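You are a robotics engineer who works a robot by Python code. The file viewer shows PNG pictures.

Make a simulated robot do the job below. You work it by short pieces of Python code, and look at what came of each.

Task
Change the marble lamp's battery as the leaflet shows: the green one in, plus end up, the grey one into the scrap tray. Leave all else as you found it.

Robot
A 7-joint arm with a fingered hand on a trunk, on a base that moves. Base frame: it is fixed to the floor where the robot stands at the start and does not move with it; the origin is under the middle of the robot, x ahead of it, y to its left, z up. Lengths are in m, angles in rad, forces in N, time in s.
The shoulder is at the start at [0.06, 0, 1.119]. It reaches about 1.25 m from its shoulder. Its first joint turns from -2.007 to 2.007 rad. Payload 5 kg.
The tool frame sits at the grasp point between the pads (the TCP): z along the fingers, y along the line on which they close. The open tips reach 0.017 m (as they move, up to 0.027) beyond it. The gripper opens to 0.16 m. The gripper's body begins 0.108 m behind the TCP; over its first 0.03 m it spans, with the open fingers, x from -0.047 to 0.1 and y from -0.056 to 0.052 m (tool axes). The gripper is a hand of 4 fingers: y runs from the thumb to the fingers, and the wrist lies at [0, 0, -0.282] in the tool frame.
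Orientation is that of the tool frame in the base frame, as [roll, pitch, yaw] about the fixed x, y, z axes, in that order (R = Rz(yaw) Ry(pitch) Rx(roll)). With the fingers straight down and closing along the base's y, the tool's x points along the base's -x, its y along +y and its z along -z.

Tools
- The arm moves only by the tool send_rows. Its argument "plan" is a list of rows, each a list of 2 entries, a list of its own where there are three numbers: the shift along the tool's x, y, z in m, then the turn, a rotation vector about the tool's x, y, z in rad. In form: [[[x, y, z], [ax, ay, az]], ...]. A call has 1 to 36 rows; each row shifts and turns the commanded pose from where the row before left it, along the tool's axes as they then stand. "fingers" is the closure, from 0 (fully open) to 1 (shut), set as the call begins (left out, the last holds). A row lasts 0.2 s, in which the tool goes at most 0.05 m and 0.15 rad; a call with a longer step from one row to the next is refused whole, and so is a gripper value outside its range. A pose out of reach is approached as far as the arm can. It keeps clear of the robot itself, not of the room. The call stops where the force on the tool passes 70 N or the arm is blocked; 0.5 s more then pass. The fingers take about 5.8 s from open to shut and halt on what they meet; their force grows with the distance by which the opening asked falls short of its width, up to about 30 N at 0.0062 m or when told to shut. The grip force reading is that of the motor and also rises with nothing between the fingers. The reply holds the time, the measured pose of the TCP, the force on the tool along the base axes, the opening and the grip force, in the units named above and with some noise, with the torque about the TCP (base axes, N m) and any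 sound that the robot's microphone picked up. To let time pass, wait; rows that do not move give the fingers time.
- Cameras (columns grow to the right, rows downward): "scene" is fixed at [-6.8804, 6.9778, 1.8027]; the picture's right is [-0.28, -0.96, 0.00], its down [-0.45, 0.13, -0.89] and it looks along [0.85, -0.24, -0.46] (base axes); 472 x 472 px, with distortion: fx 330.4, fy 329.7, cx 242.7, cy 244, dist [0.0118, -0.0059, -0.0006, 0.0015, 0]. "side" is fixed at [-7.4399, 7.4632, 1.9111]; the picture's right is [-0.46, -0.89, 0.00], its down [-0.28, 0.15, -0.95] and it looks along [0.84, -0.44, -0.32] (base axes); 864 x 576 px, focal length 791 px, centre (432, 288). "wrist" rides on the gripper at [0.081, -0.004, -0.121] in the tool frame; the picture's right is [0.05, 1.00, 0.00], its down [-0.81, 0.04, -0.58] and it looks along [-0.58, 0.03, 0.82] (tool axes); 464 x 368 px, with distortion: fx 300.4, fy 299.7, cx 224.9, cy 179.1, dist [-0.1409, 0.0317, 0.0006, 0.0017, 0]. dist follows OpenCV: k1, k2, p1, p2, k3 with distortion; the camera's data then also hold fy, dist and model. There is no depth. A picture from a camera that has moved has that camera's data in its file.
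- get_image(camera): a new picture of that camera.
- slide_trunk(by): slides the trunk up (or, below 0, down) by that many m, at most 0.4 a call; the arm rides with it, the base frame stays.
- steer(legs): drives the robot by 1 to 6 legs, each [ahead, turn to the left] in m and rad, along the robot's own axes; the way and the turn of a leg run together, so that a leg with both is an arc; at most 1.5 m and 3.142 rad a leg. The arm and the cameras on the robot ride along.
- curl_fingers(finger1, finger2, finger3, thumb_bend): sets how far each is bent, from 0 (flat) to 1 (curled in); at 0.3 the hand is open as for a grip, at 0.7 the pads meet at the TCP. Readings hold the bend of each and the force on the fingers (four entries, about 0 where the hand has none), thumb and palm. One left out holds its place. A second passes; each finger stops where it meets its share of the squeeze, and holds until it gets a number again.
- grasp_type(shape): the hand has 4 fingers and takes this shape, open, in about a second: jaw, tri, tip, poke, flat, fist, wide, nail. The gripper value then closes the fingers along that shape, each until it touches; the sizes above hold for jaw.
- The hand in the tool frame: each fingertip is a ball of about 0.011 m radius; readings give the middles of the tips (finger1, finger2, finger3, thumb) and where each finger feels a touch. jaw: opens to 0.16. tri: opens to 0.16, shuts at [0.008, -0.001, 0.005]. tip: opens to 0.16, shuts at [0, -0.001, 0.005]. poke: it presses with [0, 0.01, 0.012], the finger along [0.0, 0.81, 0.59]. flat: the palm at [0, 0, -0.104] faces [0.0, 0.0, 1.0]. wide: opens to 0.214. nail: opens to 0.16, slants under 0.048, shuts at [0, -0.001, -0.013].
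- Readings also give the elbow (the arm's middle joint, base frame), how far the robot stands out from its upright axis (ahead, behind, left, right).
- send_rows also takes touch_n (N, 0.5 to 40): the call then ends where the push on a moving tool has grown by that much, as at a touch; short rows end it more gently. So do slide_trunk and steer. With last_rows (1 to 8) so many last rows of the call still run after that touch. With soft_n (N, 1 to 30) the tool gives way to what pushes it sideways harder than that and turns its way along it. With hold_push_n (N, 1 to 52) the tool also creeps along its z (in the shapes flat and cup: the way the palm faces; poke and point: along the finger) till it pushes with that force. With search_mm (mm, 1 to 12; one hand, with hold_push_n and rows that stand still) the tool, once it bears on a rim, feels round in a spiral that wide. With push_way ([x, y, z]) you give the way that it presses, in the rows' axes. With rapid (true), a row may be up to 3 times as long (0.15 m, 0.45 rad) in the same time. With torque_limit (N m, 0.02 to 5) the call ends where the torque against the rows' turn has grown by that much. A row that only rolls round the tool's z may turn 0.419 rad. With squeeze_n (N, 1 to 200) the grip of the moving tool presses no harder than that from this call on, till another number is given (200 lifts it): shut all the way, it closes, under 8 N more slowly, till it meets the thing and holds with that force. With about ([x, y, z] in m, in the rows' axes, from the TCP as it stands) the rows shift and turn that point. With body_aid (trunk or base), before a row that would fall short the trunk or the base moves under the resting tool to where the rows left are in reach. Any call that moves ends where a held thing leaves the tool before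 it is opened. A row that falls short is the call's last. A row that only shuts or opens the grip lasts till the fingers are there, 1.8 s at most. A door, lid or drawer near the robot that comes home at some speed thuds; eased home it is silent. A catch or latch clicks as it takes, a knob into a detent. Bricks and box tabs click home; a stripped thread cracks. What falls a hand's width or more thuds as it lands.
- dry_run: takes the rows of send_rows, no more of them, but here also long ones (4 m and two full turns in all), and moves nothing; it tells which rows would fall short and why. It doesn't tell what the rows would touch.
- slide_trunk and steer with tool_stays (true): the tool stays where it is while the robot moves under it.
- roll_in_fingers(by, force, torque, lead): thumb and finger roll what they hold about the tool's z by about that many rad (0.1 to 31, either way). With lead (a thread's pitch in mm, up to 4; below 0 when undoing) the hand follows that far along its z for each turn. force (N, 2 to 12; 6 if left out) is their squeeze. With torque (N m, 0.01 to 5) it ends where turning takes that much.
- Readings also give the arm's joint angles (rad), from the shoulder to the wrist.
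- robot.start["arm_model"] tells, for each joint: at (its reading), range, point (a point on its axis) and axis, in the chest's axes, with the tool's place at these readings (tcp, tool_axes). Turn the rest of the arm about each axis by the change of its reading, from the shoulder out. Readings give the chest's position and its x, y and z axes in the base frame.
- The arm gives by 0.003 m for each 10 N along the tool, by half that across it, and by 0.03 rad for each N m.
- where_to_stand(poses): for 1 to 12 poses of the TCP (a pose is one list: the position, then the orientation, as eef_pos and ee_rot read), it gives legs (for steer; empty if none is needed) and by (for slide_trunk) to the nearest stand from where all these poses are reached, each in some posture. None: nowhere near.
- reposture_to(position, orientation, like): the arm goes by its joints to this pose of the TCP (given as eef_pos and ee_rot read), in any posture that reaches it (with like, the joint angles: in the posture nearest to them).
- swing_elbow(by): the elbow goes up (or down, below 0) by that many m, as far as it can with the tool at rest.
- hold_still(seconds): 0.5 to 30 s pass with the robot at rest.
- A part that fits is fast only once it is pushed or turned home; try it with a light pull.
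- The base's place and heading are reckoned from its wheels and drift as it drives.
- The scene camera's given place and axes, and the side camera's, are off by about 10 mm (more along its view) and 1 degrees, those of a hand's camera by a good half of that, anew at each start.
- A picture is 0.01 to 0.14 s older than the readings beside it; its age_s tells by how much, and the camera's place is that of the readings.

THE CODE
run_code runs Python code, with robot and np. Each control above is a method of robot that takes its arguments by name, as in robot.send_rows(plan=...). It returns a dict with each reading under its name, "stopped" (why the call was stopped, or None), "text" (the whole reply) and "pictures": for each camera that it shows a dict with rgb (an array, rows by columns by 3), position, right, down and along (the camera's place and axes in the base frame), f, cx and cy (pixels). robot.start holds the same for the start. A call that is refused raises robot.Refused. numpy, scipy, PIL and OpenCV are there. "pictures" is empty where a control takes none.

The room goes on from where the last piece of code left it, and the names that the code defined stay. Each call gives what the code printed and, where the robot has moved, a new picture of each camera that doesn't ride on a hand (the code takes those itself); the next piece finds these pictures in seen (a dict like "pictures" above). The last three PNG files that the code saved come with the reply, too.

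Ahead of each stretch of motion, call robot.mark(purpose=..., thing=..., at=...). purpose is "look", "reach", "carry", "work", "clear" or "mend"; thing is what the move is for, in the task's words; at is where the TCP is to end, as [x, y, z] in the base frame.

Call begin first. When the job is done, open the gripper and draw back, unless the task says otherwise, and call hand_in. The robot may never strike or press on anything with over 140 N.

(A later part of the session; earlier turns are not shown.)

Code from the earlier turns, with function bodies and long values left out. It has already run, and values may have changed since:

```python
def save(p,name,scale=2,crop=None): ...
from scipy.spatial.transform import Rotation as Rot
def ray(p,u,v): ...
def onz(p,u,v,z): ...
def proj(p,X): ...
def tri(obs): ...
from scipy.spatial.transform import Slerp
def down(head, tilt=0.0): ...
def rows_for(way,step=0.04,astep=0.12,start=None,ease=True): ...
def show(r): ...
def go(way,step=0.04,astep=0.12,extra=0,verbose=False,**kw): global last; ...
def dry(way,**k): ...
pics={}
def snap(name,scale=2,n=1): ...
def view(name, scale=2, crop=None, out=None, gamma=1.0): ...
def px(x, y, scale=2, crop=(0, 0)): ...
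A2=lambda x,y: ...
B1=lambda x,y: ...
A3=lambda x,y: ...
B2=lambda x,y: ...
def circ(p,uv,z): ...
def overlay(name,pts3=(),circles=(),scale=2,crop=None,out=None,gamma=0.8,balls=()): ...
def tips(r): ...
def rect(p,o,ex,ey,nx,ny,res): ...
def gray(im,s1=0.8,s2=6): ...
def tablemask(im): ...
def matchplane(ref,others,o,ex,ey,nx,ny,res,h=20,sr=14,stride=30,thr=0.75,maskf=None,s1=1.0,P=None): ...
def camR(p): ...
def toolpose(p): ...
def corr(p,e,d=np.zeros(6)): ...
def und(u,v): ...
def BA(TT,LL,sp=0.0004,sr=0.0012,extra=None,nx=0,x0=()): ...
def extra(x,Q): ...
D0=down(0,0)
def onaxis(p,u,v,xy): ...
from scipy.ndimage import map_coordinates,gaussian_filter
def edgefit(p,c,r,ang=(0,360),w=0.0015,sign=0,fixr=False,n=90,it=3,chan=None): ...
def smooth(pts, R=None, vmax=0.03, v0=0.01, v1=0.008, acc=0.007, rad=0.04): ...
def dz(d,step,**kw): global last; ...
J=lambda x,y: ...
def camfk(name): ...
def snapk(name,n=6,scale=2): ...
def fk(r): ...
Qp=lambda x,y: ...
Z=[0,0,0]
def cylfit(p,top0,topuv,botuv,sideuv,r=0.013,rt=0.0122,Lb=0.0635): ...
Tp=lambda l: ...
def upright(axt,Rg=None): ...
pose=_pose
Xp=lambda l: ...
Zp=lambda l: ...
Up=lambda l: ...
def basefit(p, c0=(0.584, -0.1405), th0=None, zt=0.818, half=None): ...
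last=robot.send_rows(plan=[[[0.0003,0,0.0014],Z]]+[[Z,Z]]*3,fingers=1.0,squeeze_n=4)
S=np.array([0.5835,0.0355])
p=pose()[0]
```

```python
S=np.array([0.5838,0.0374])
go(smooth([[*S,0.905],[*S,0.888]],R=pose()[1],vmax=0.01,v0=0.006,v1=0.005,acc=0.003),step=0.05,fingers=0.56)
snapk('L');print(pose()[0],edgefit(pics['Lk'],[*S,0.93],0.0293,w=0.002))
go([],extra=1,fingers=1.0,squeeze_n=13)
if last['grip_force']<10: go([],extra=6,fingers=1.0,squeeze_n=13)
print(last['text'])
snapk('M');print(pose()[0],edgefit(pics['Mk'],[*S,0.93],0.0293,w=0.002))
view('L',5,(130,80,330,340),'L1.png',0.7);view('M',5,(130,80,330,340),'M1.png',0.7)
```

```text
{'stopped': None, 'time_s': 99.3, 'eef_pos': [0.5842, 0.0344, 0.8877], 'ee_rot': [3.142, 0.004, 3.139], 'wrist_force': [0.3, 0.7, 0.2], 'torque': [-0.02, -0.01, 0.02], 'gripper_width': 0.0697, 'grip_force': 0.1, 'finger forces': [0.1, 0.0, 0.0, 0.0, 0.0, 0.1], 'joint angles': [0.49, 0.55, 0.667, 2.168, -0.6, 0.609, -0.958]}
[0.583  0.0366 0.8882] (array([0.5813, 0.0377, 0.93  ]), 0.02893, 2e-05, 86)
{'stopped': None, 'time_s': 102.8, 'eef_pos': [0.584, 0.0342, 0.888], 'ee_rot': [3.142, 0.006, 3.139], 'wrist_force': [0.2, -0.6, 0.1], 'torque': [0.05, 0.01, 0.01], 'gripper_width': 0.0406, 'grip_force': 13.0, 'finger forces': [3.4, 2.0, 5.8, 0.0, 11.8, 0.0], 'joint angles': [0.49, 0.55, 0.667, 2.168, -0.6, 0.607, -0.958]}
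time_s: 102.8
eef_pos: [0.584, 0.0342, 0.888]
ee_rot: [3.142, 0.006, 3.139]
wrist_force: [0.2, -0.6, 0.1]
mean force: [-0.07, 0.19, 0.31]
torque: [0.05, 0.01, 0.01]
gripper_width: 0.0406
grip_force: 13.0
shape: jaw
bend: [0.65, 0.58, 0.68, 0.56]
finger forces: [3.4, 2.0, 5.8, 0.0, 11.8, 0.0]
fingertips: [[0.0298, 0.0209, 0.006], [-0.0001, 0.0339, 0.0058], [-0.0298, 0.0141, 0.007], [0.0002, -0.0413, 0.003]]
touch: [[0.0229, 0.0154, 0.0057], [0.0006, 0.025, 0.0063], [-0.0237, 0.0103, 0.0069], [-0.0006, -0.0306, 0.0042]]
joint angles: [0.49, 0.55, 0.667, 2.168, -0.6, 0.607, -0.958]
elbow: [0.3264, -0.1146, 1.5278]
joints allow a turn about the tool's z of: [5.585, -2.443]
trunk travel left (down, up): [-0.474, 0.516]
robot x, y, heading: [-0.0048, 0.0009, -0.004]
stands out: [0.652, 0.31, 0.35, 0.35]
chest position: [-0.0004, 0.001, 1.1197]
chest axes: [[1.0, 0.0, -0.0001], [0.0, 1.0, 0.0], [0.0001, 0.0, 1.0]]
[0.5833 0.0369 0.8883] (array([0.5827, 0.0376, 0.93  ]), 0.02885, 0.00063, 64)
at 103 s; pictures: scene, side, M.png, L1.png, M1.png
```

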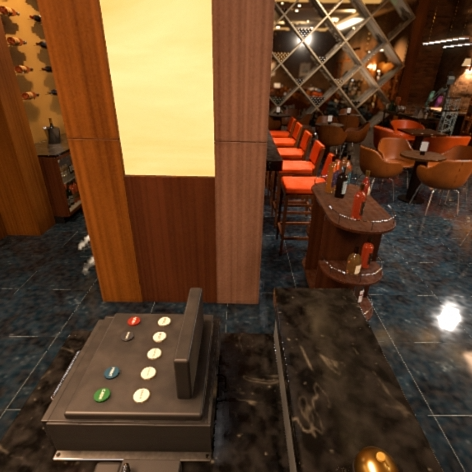

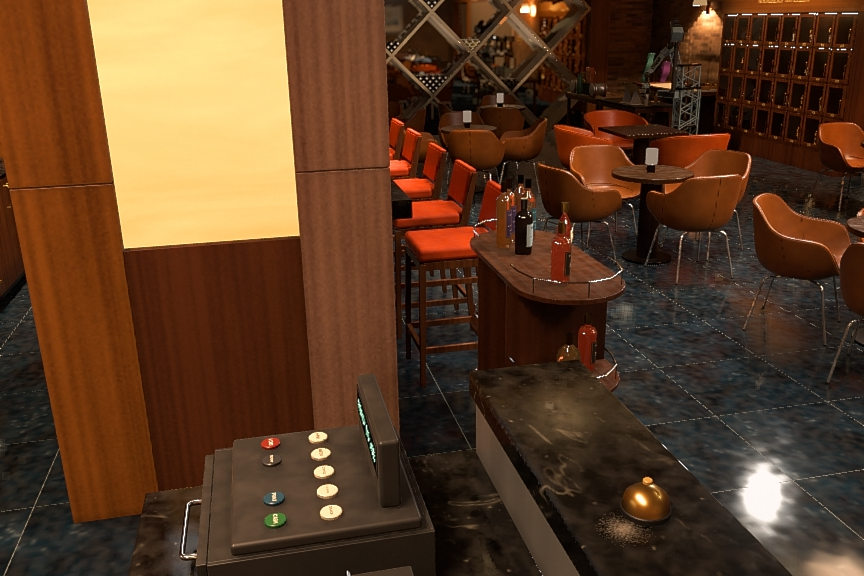

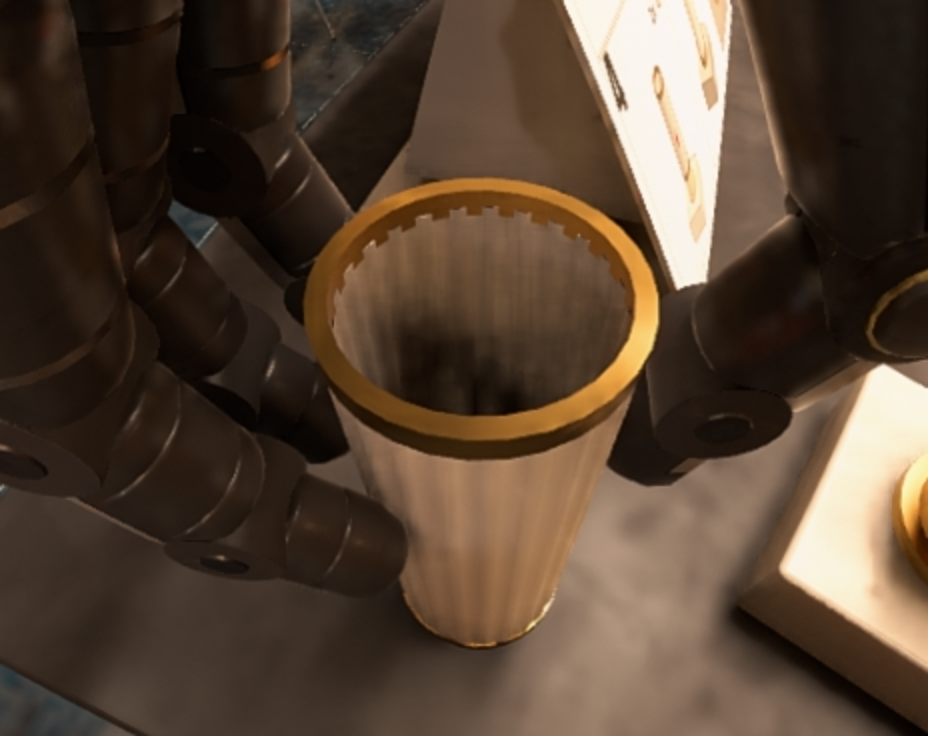

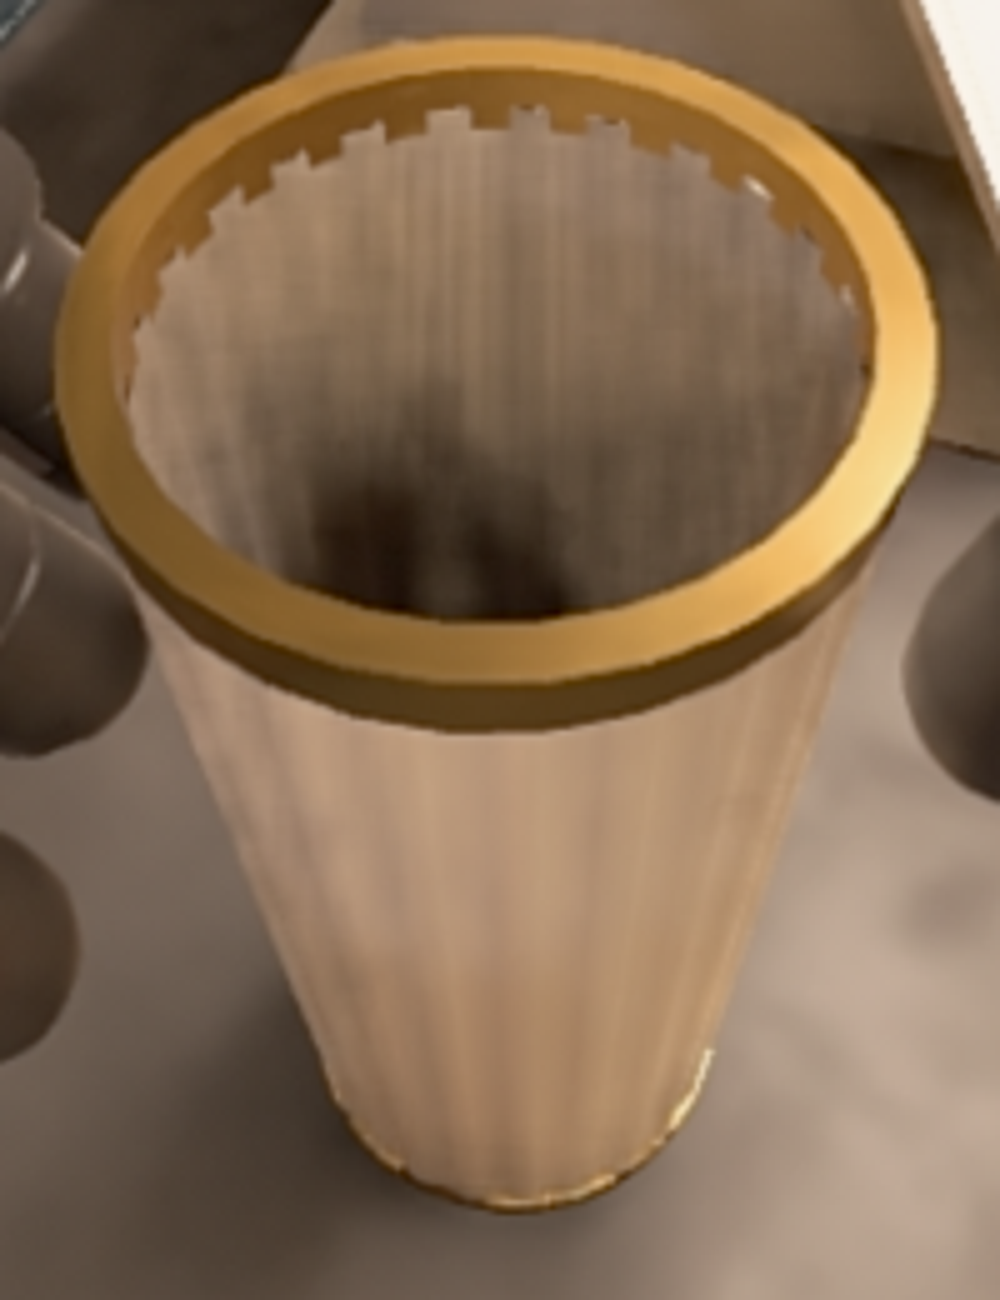

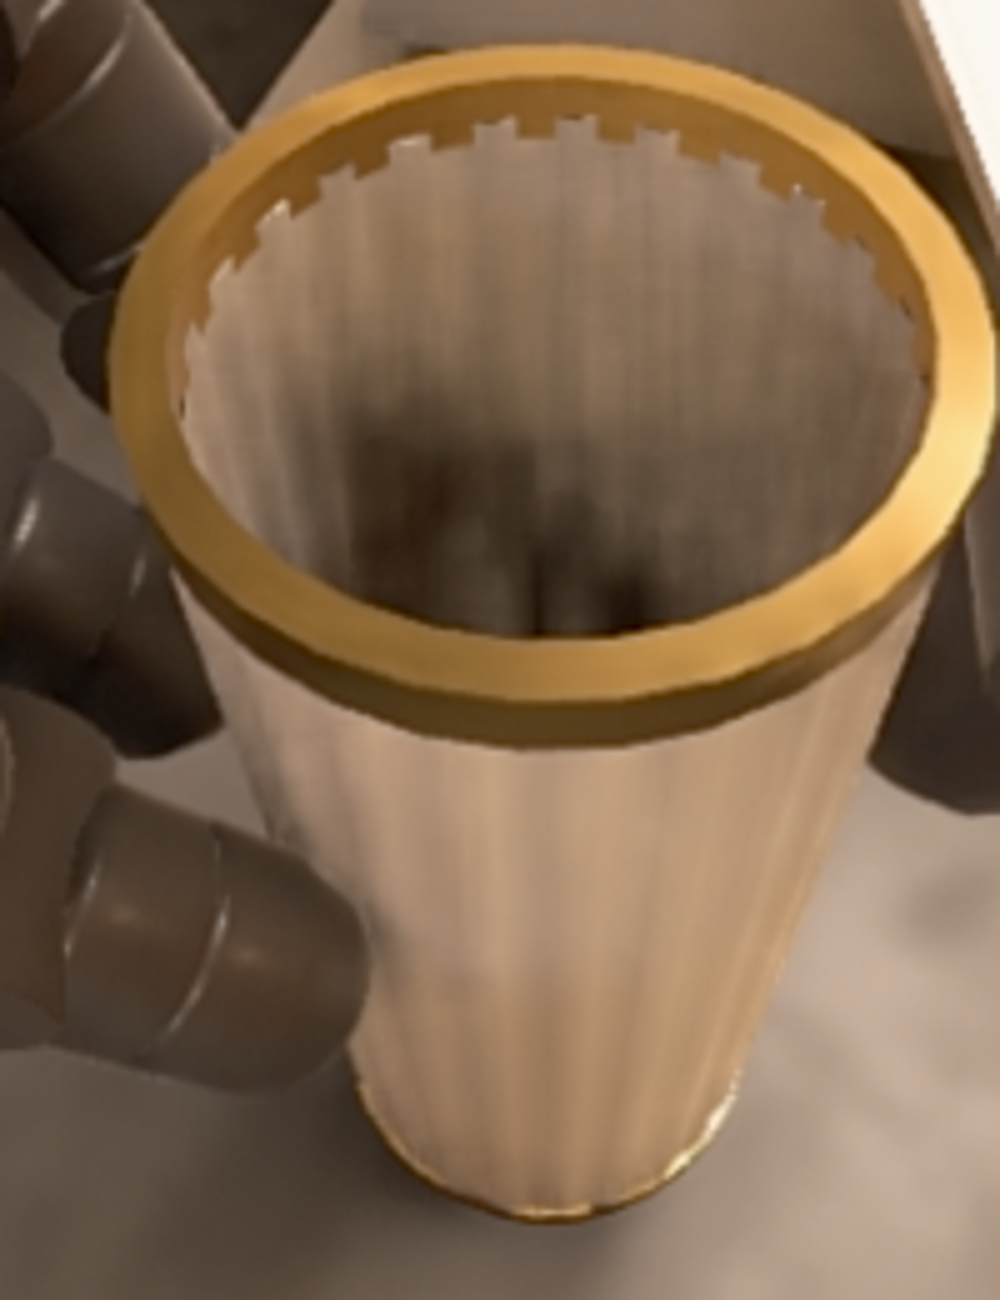

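```python
Sp=lambda l:[px(x,y,5,(130,80)) for x,y in l]
p,R=pose()
print('L',edgefit(pics['Lk'],[0.582,0.0377,0.929],0.0293,w=0.0015),circ(pics['Lk'],Sp([(325,1085),(365,1155),(440,1202),(515,1215),(595,1200),(665,1150),(705,1085)]),0.78))
tM=edgefit(pics['Mk'],[0.5815,0.0342,0.929],0.0293,w=0.0015);bM=circ(pics['Mk'],Sp([(354,1090),(395,1163),(470,1210),(545,1223),(625,1208),(695,1160),(735,1095)]),0.78);print('M',tM,bM)
bott=R.inv().apply(np.array([*tM[0][:2],0.78])-p);print(bott)
tgt=np.array([0.5826,-0.1398,0.903])-D0.apply(bott)
way=smooth([[p[0],p[1],1.075],[*tgt[:2],1.075],tgt],vmax=0.03,v0=0.007,v1=0.006,acc=0.004,rad=[0.07,0.025])
dry(way,step=0.05)
robot.mark(purpose='carry',thing='lamp shade',at=[*tgt[:2],0.933])
go(way,step=0.05,verbose=True)
snapk('N');print(pose()[0]);view('N',5,(135,80,335,350),'N1.png',0.7)
```

```text
L (array([0.5822, 0.0378, 0.929 ]), 0.02933, 7e-05, 87) (array([0.5821, 0.0379, 0.0302]), np.float64(0.00012733130666082356))
M (array([0.5817, 0.0341, 0.929 ]), 0.02942, 7e-05, 84) (array([0.5818, 0.0338, 0.0303]), np.float64(0.00014620134701006138))
[ 0.0018 -0.0031  0.1083]
every row is in reach
fingertips at the last pose, as now bent (base frame): [[0.555, -0.118, 1.006], [0.585, -0.105, 1.006], [0.615, -0.125, 1.005], [0.585, -0.18, 1.008]]
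time_s: 107.0
eef_pos: [0.5855, -0.1383, 1.0117]
ee_rot: [-3.137, -0.004, 3.141]
wrist_force: [0.1, -0.2, -1.4]
torque: [0.02, -0.01, 0.0]
gripper_width: 0.0405
grip_force: 12.7
shape: jaw
bend: [0.65, 0.58, 0.68, 0.56]
finger forces: [3.4, 2.1, 6.2, 0.1, 11.8, 0.1]
fingertips: [[0.0298, 0.0209, 0.006], [-0.0001, 0.0339, 0.0058], [-0.0298, 0.0141, 0.007], [0.0002, -0.0413, 0.003]]
touch: [[0.0234, 0.0166, 0.0071], [0.0001, 0.0255, 0.0063], [-0.0227, 0.0099, 0.0078], [0.0003, -0.0309, 0.0041]]
joint angles: [0.929, 0.387, 0.803, 2.054, -0.377, 0.85, -1.478]
elbow: [0.2137, -0.1556, 1.5705]
joints allow a turn about the tool's z of: [4.887, -2.269]
trunk travel left (down, up): [-0.474, 0.516]
robot x, y, heading: [-0.0048, 0.0009, -0.004]
stands out: [0.644, 0.31, 0.35, 0.35]
chest position: [0.0004, 0.0012, 1.1182]
chest axes: [[1.0, 0.0, -0.0001], [0.0, 1.0, 0.0001], [0.0001, -0.0001, 1.0]]
[ 0.5855 -0.1379  1.0118]
at 107 s; pictures: scene, side, N.png, N1.png
```

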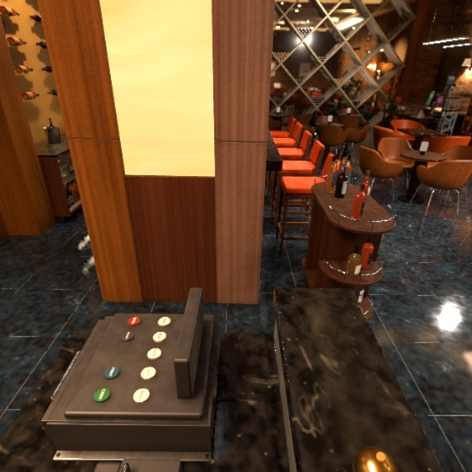

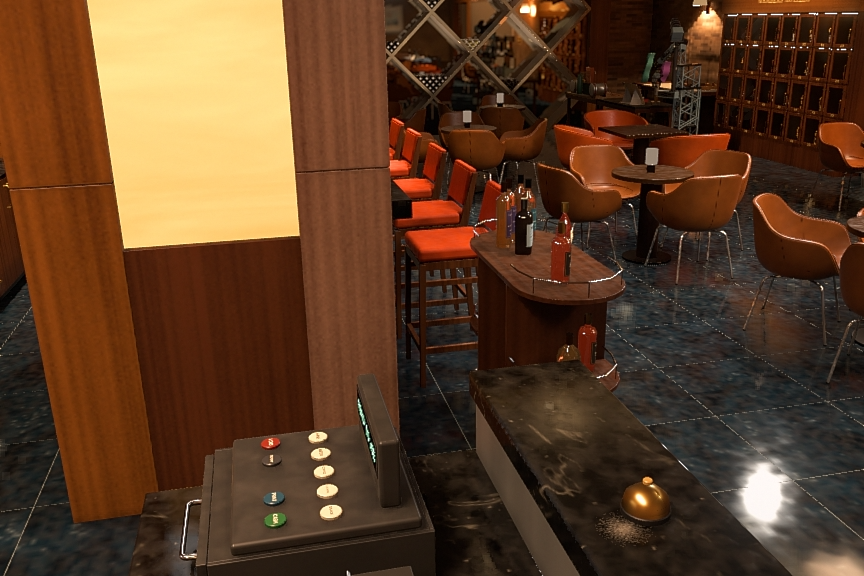

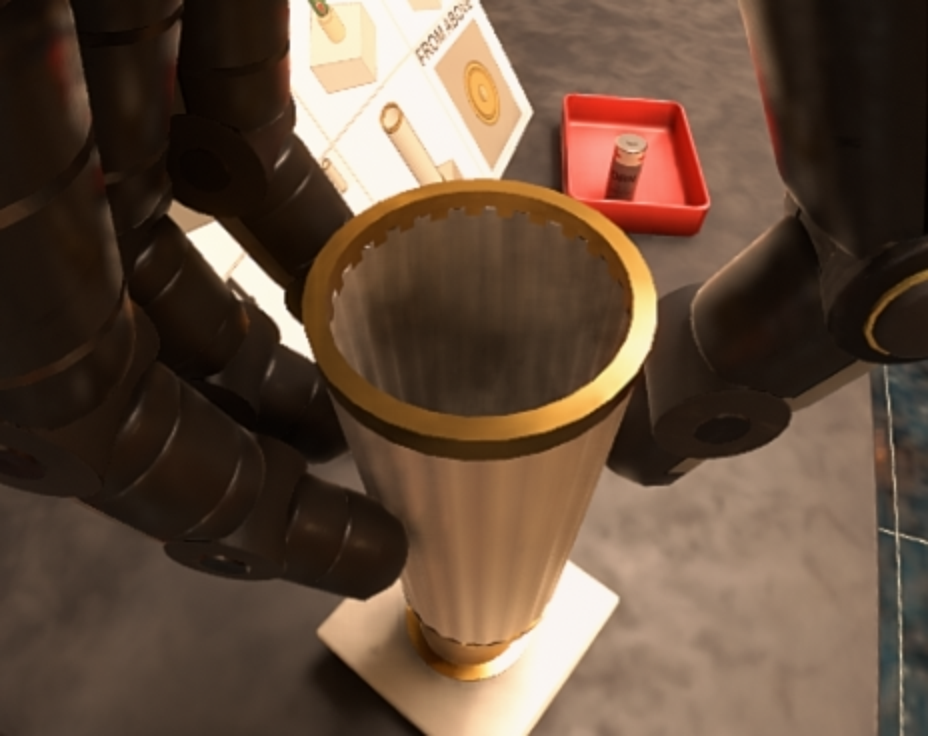

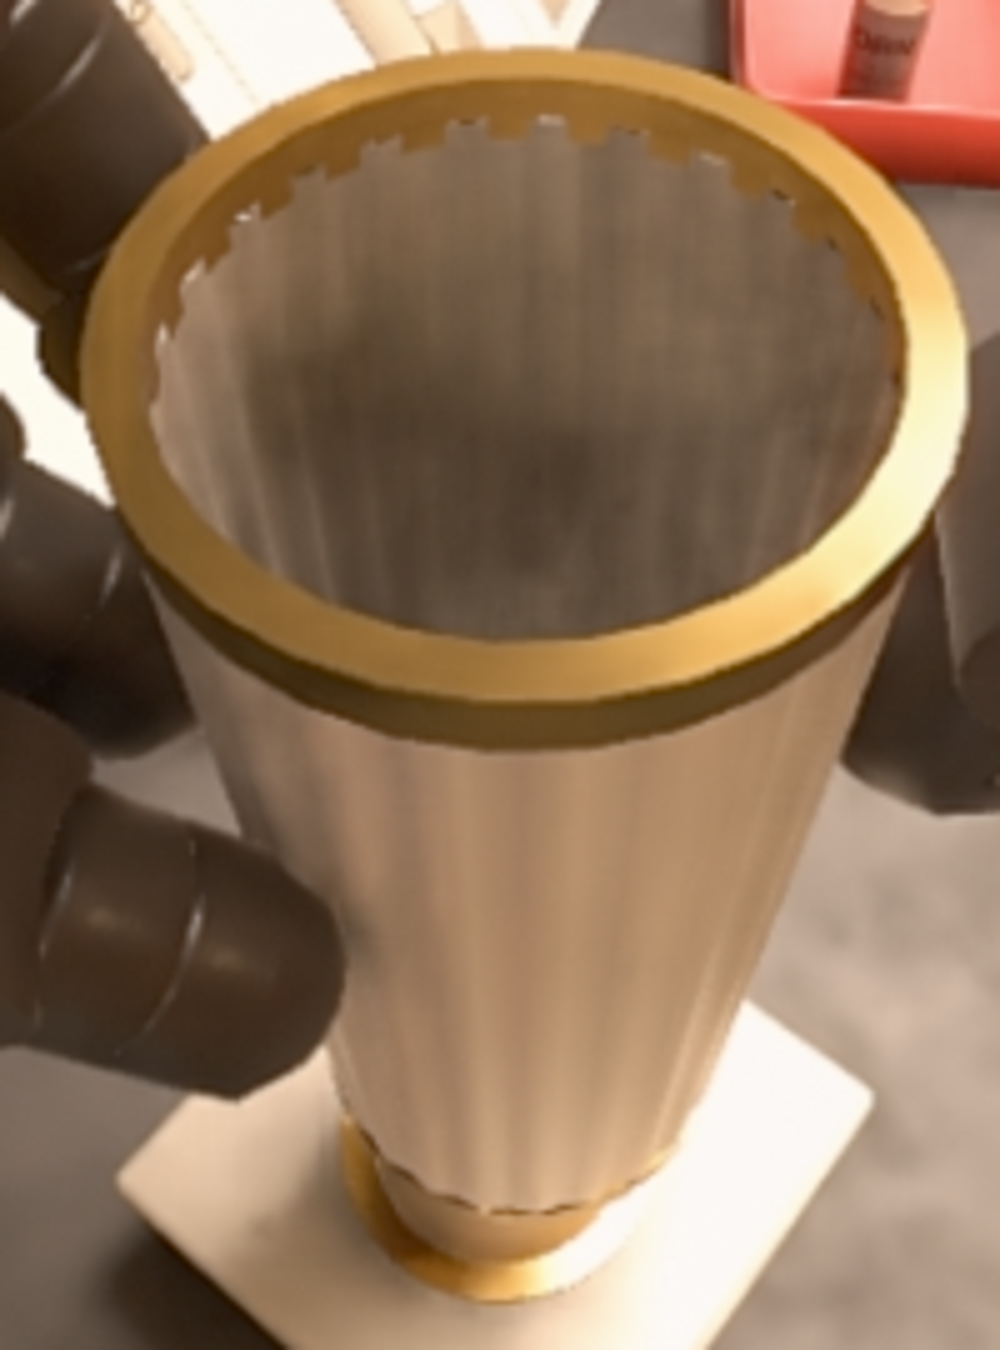

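```python
Nk=pics['Nk'];Np=lambda l:[px(x,y,5,(135,80)) for x,y in l]
p,R=pose();zs=p[2]-0.1083
tN=edgefit(Nk,[p[0]-0.0016,p[1]-0.003,zs+0.149],0.0293,w=0.0015);print('top',tN)
print('base',basefit(Nk,c0=(0.584,-0.140)))
print('flange',circ(Nk,Np([(342,1150),(365,1230),(425,1285),(500,1303),(570,1288),(625,1245)]),0.823),'body',circ(Nk,Np([(378,1165),(405,1225),(450,1255),(500,1264),(555,1252),(595,1222)]),0.825))
print('mouth by carry',p+R.apply(bott))
def side(pk,c,z0,z1):
    # y of the tube's middle from its two outlines
    g=np.asarray(pk['rgb'],float);out=[]
    for z in np.linspace(z0,z1,5):
        ys=[]
        for sg in (1,-1):
            ss=np.linspace(0.026,0.032,61);uv=proj(pk,np.c_[np.full(61,c[0]),c[1]+sg*ss,np.full(61,z)])
            v=np.stack([map_coordinates(g[...,i],[uv[:,1],uv[:,0]],order=3) for i in range(3)],1);ys.append(c[1]+sg*ss[np.linalg.norm(np.gradient(v,axis=0),axis=1).argmax()])
        out.append([np.mean(ys),(ys[0]-ys[1])/2])
    return np.array(out).T
print(side(pics['Mk'],[0.5818,0.034],0.787,0.80));print(side(Nk,(p+R.apply(bott))[:2],zs+0.007,zs+0.02))
m=p+R.apply(bott)
overlay('Nk',circles=[(m,0.0303),([0.584,-0.1402,0.823],0.0311)],scale=10,crop=(185,275,295,350))
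overlay('Mk',circles=[([*tM[0][:2],0.78],0.0303)],scale=10,crop=(185,275,295,350))
```

```text
top (array([ 0.584 , -0.1403,  1.0525]), 0.02927, 0.00015, 88)
base (array([ 0.5834, -0.1388,  0.9514,  0.0547]), array([ 7, 10, 24,  9]), 0.0001)
flange (array([ 0.5836, -0.139 ,  0.0313]), np.float64(0.00011319012513364483)) body (array([ 0.5834, -0.1387,  0.0244]), np.float64(0.00019296487933357975))
mouth by carry [ 0.5832 -0.1415  0.9035]
[[0.0321 0.0321 0.0321 0.0321 0.0312]
 [0.0279 0.0279 0.0279 0.0279 0.0288]]
[[-0.1445 -0.1443 -0.1443 -0.1443 -0.1443]
 [ 0.029   0.0289  0.0288  0.0288  0.0288]]
at 107 s; pictures: Nk_o.png, Mk_o.png
```

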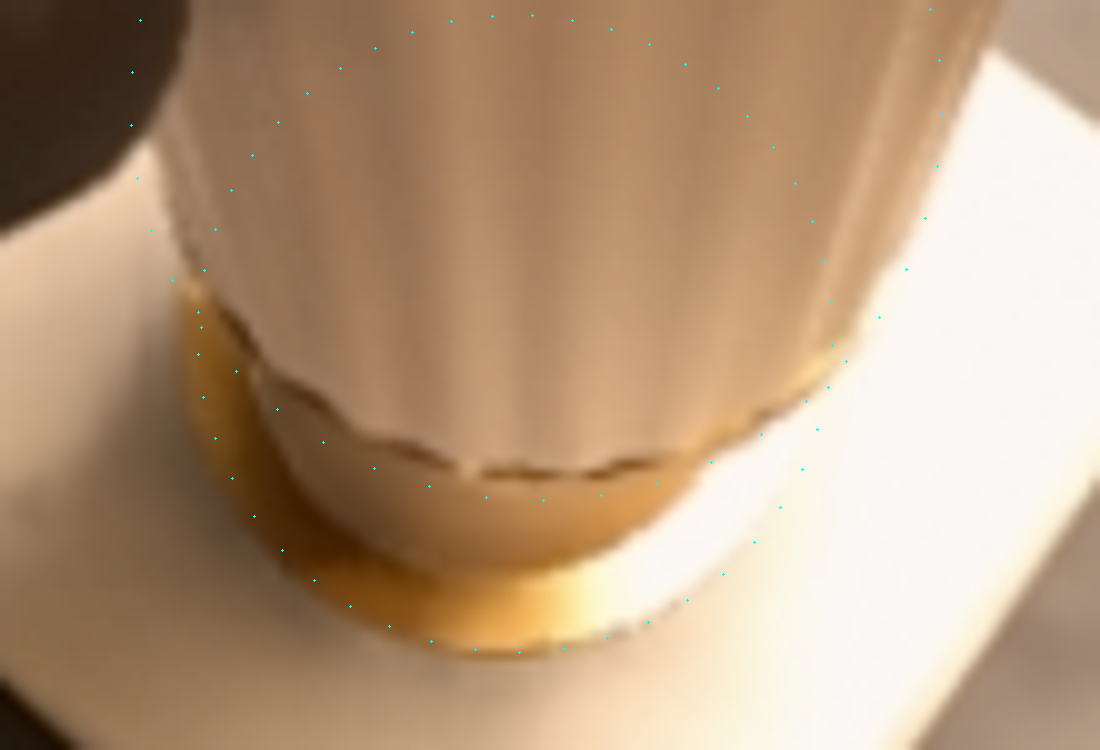

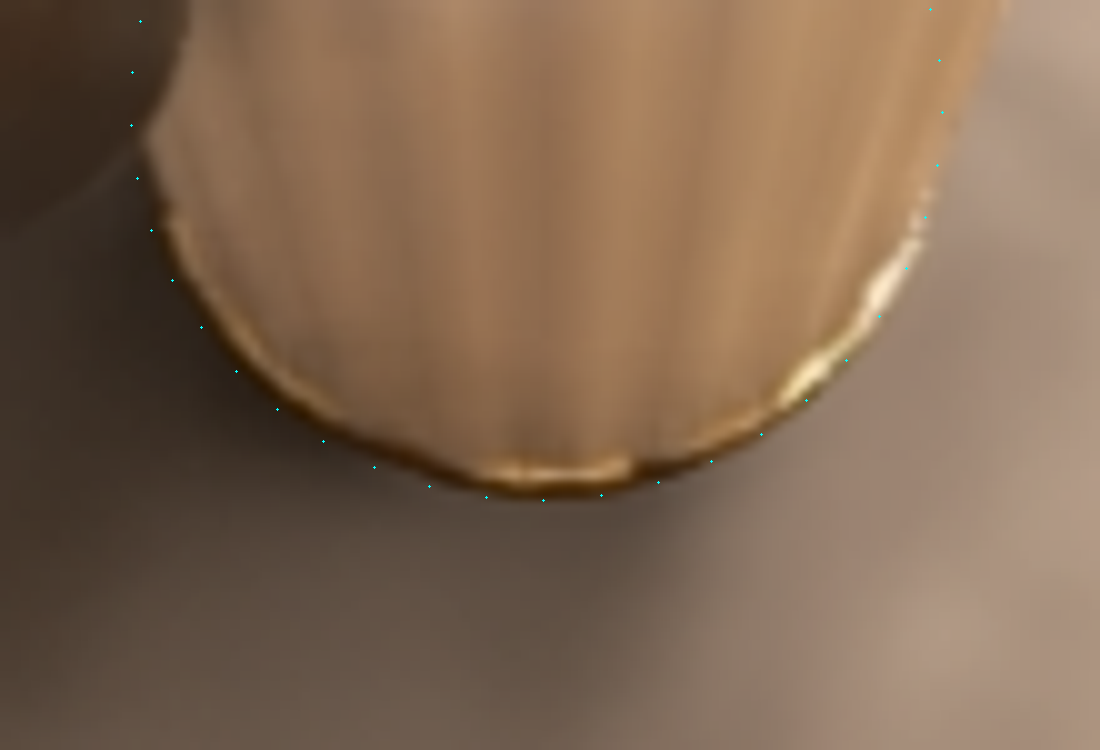

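```python
m=np.array([0.5832,-0.1420,zs]);ax=tN[0]-m;ax/=np.linalg.norm(ax);axt=R.inv().apply(ax);bott=R.inv().apply(m-p)
R2=upright(axt,R);sl=Slerp([0,1],Rot.concatenate([R,R2]));way=[]
for i,z in enumerate(np.r_[zs-0.002,np.linspace(zs-0.005,0.8215,18)]):
    Ri=sl(min(1,(i+1)/2));way.append((np.array([0.5835,-0.139,z])-Ri.apply(bott),Ri))
go(way,step=0.05,touch_n=4,verbose=True)
snapk('O');print(pose()[0]);print(edgefit(pics['Ok'],[0.5835,-0.139,pose()[0][2]+0.0407],0.0293,w=0.0015))
```

```text
time_s: 111.5
eef_pos: [0.5845, -0.137, 0.9351]
ee_rot: [3.137, 0.003, 3.141]
wrist_force: [1.0, -0.9, -0.3]
torque: [-0.01, -0.07, -0.02]
gripper_width: 0.0405
grip_force: 12.2
shape: jaw
bend: [0.65, 0.59, 0.68, 0.56]
finger forces: [3.7, 3.0, 7.6, 0.0, 13.1, 0.1]
fingertips: [[0.0298, 0.0205, 0.0054], [0.0004, 0.0335, 0.0047], [-0.0298, 0.0141, 0.007], [0.0002, -0.0413, 0.003]]
touch: [[0.0232, 0.0166, 0.0066], [0.0003, 0.0245, 0.005], [-0.0227, 0.01, 0.0074], [-0.0005, -0.0307, 0.0044]]
joint angles: [0.843, 0.494, 0.707, 2.108, -0.489, 0.703, -1.384]
elbow: [0.2596, -0.1797, 1.5409]
joints allow a turn about the tool's z of: [5.76, -2.094]
trunk travel left (down, up): [-0.473, 0.517]
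robot x, y, heading: [-0.0048, 0.0009, -0.004]
stands out: [0.646, 0.31, 0.35, 0.35]
chest position: [0.0005, 0.0012, 1.1181]
chest axes: [[1.0, 0.0, -0.0001], [0.0, 1.0, 0.0001], [0.0001, -0.0001, 1.0]]
stopped in row 19: the force on the tool changed by as much as was asked; the commanded pose now lies on the row's line, as far along as the tool got
[ 0.585  -0.1355  0.9341]
(array([ 0.5832, -0.1384,  0.9748]), 0.02953, 8e-05, 88)
at 112 s; pictures: scene, side, O.png
```

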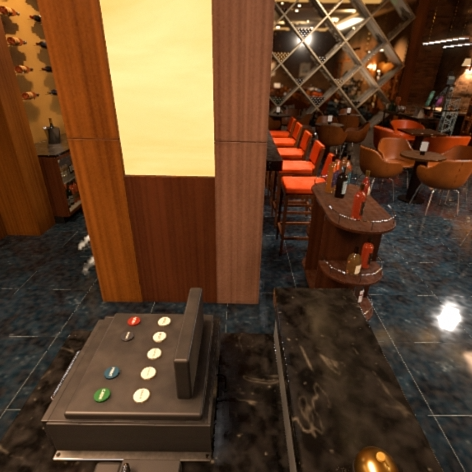

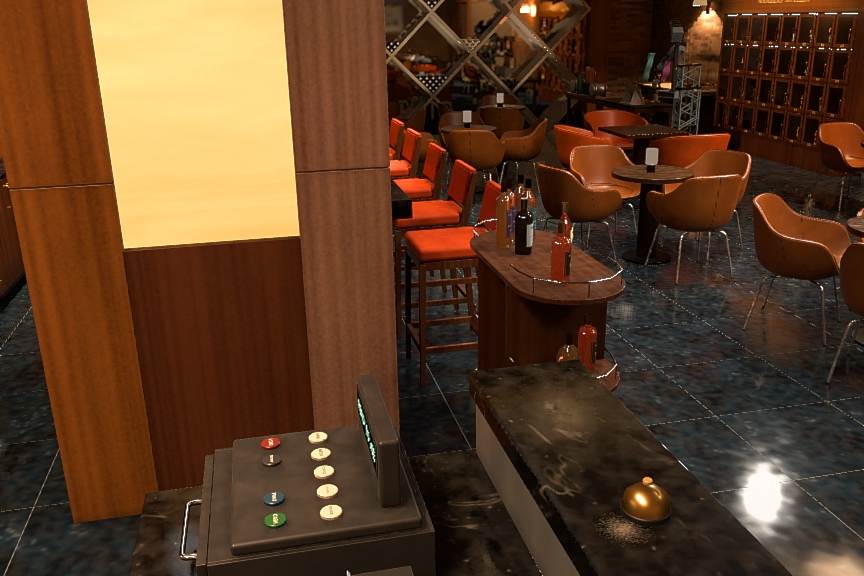

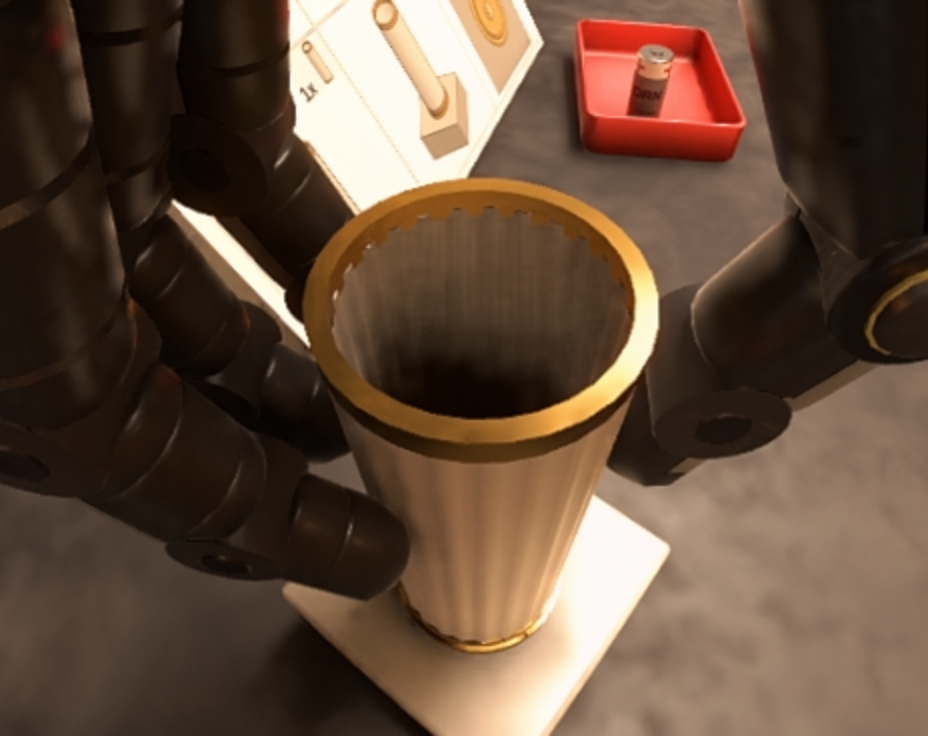

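```python
robot.mark(purpose='work',thing='lamp shade',at=[0.585,-0.136,0.934])
last=robot.send_rows(plan=[[[0,0,0.0013],Z]]*2+[[Z,Z]]*2);print([(k,last.get(k)) for k in ('eef_pos','mean force','heard','stopped')],pose()[0]);print(last['text'][-120:])
robot.mark(purpose='clear',thing='lamp shade',at=[0.50,-0.14,1.09])
last=robot.send_rows(plan=[[[0,0,-0.002],Z]]+[[Z,Z]],fingers=1.0,squeeze_n=5);print([(k,last.get(k)) for k in ('eef_pos','wrist_force','heard','stopped')],pose()[0])
go([],extra=1,fingers=0.42,squeeze_n=12,verbose=True)
snapk('P');print(pose()[0])
for n in 'dP': print(n,edgefit(pics[n+'k'],[0.5838,-0.139,0.975],0.0295,w=0.0015),basefit(pics[n+'k'],half=0.0547))
view('d',8,(170,260,300,345),'d1.png',0.8);view('P',8,(175,260,305,345),'P1.png',0.8)
```

```text
[('eef_pos', [0.586, -0.1364, 0.935]), ('mean force', [1.13, 0.07, 5.6]), ('heard', None), ('stopped', None)] [ 0.5852 -0.1353  0.9331]
5, 0.35]
chest position: [0.0002, 0.0013, 1.1183]
chest axes: [[1.0, 0.0, 0.0001], [0.0, 1.0, 0.0], [-0.0001, 0.0, 1.0]]
[('eef_pos', [0.5857, -0.1361, 0.9355]), ('wrist_force', [0.3, -1.3, 0.6]), ('heard', None), ('stopped', None)] [ 0.5851 -0.1354  0.9333]
time_s: 115.4
eef_pos: [0.5857, -0.136, 0.9353]
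ee_rot: [3.137, 0.002, 3.141]
wrist_force: [0.4, -0.2, -0.5]
mean force: [0.22, -0.34, 0.32]
torque: [-0.01, -0.03, -0.02]
gripper_width: 0.0958
grip_force: 0.0
shape: jaw
bend: [0.47, 0.46, 0.47, 0.46]
finger forces: [0.0, 0.0, 0.0, 0.0, 0.0, 0.0]
fingertips: [[0.0301, 0.0567, 0.0068], [-0.0001, 0.0589, 0.0062], [-0.0299, 0.0568, 0.0074], [0.0004, -0.0639, 0.0041]]
joint angles: [0.841, 0.496, 0.705, 2.107, -0.489, 0.703, -1.384]
elbow: [0.2578, -0.1806, 1.5402]
joints allow a turn about the tool's z of: [5.76, -2.094]
trunk travel left (down, up): [-0.473, 0.517]
robot x, y, heading: [-0.0048, 0.0009, -0.004]
stands out: [0.646, 0.31, 0.35, 0.35]
chest position: [0.0004, 0.0013, 1.1182]
chest axes: [[1.0, 0.0, -0.0001], [0.0, 1.0, 0.0], [0.0001, 0.0, 1.0]]
[ 0.5851 -0.1353  0.9334]
d (array([ 0.5851, -0.1393,  0.975 ]), 0.0294, 7e-05, 88) (array([ 0.5842, -0.1396,  0.9491,  0.0547]), array([14,  6, 25, 12]), 1e-05)
P (array([ 0.5829, -0.1385,  0.975 ]), 0.02901, 7e-05, 88) (array([ 0.5833, -0.1389,  0.952 ,  0.0547]), array([15,  6, 25, 11]), 2e-05)
at 115 s; pictures: scene, side, P.png, d1.png, P1.png
```

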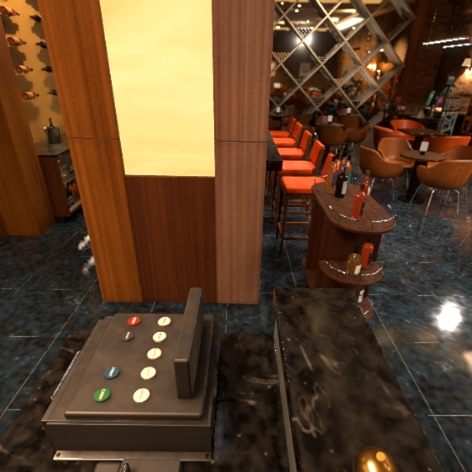

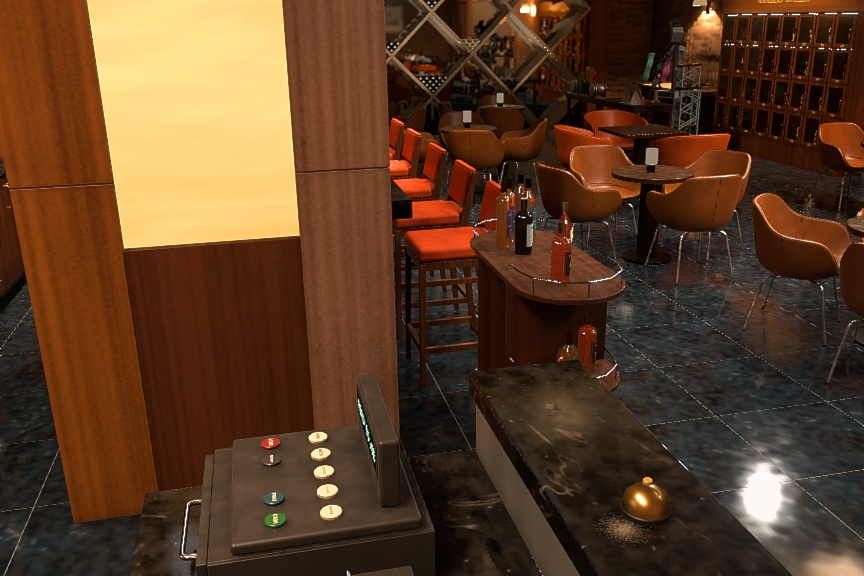

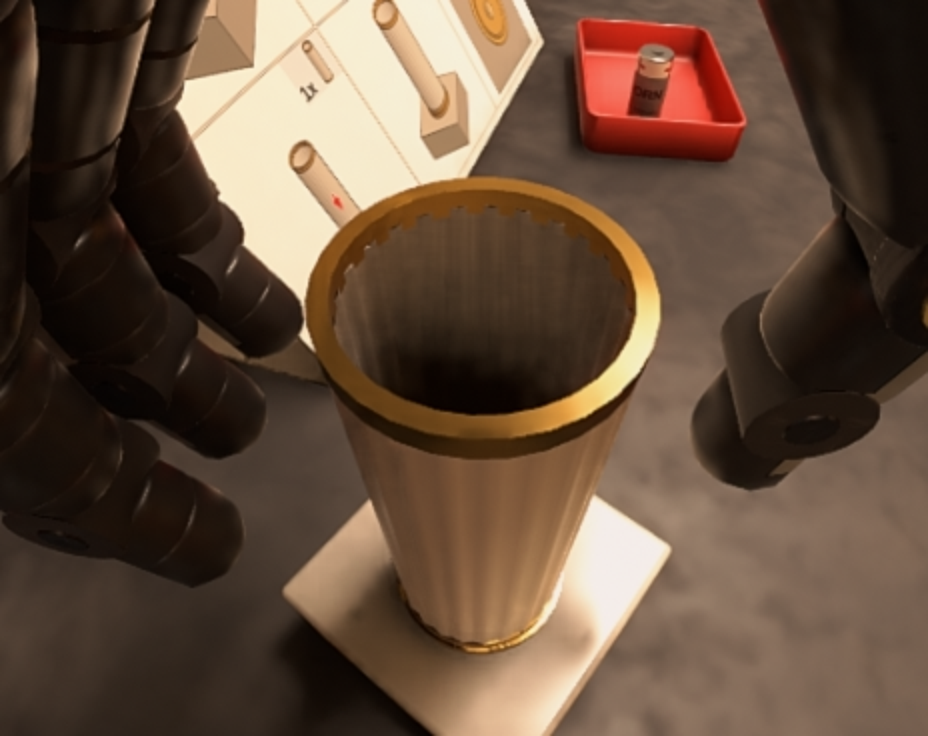

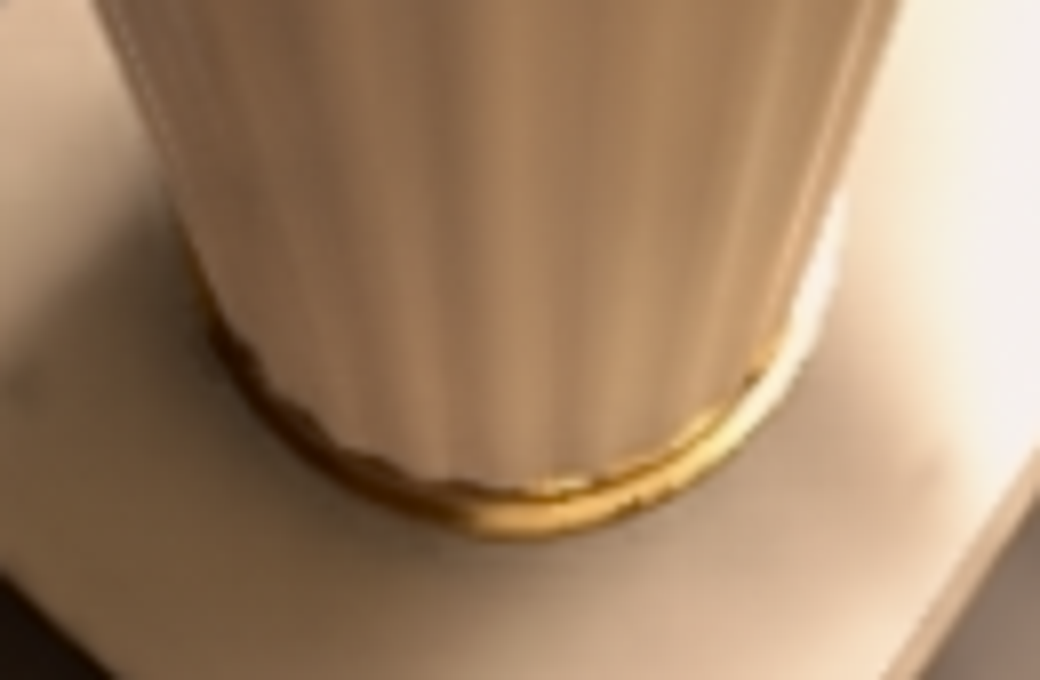

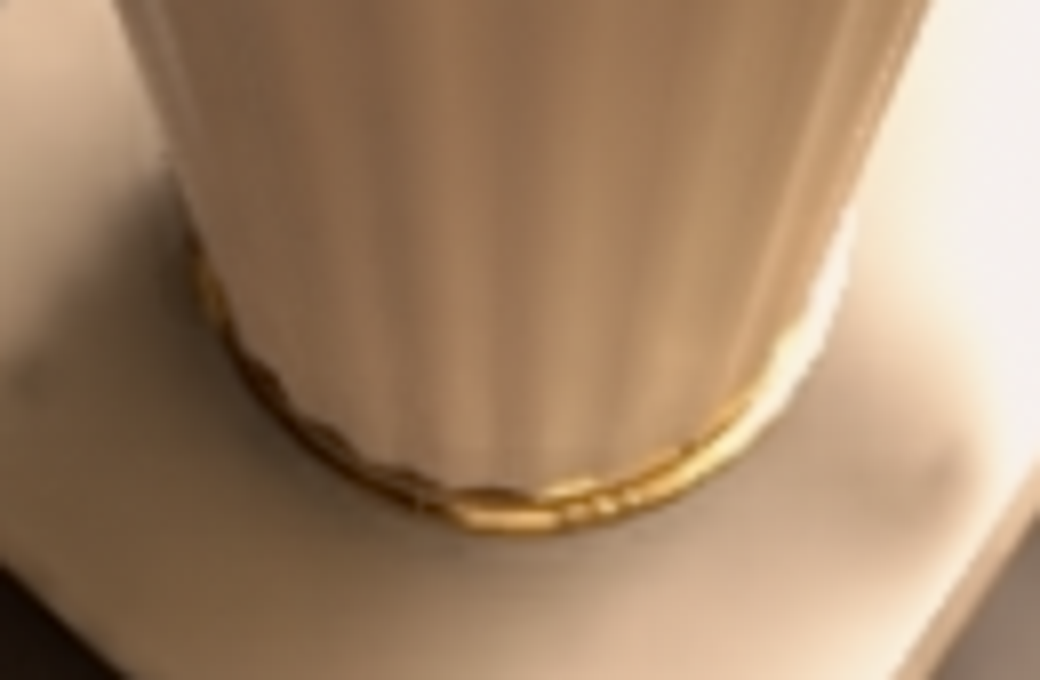

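```python
p=pose()[0]
robot.mark(purpose='clear',thing='marble lamp',at=[0.47,-0.136,1.11])
go(smooth([[p[0],p[1],1.07],[0.47,-0.136,1.11]],rad=0.05,vmax=0.03,acc=0.006),step=0.05,fingers=0.0,verbose=True)
snapk('Q')
print(basefit(pics['bk'],half=0.0547),basefit(pics['Qk'],half=0.0547))
for n in 'bQ': print(edgefit(pics[n+'k'],[0.5838,-0.1398,0.975],0.0293,w=0.002))
```

```text
time_s: 118.3
eef_pos: [0.4676, -0.1374, 1.1106]
ee_rot: [3.137, 0.003, 3.141]
wrist_force: [-0.1, 0.1, -1.3]
torque: [0.05, 0.0, -0.01]
gripper_width: 0.1599
grip_force: 0.1
shape: jaw
bend: [0.3, 0.3, 0.3, 0.3]
finger forces: [0.0, 0.1, 0.0, 0.0, 0.0, 0.0]
fingertips: [[0.0296, 0.0901, 0.0072], [0.0003, 0.0908, 0.0061], [-0.0299, 0.0909, 0.0069], [-0.0005, -0.0926, 0.0038]]
joint angles: [1.176, -0.049, 0.826, 2.21, 0.051, 0.965, -1.951]
elbow: [0.0877, 0.0081, 1.6177]
joints allow a turn about the tool's z of: [5.236, -1.047]
trunk travel left (down, up): [-0.473, 0.517]
robot x, y, heading: [-0.0048, 0.0009, -0.004]
stands out: [0.532, 0.31, 0.35, 0.35]
chest position: [0.0005, 0.0012, 1.1182]
chest axes: [[1.0, 0.0, -0.0002], [0.0, 1.0, 0.0001], [0.0002, -0.0001, 1.0]]
(array([ 0.5842, -0.1407,  0.9476,  0.0547]), array([22, 24, 33, 14]), 2e-05) (array([ 0.5818, -0.1376,  0.9499,  0.0547]), array([20, 24, 33, 16]), 4e-05)
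(array([ 0.5845, -0.1411,  0.975 ]), 0.0292, 0.0001, 90)
(array([ 0.5835, -0.1393,  0.975 ]), 0.02757, 0.00054, 66)
at 118 s; pictures: scene, side, Q.png
```

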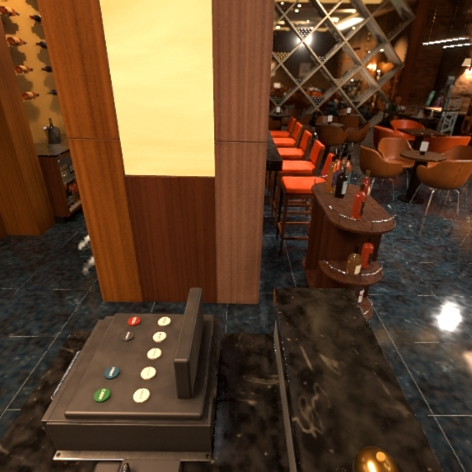

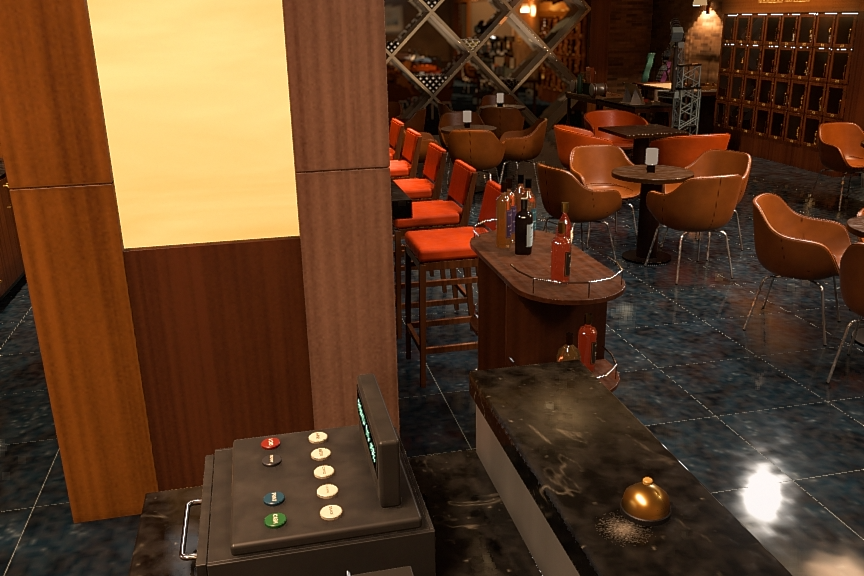

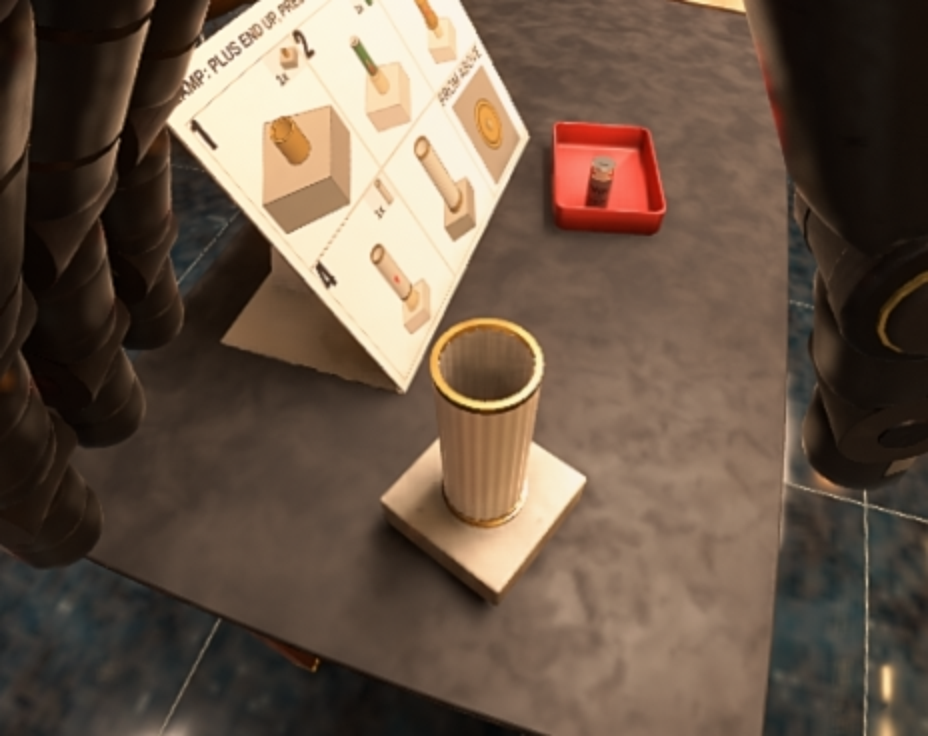

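Request:
hand_in()

```text
Handed in.
```

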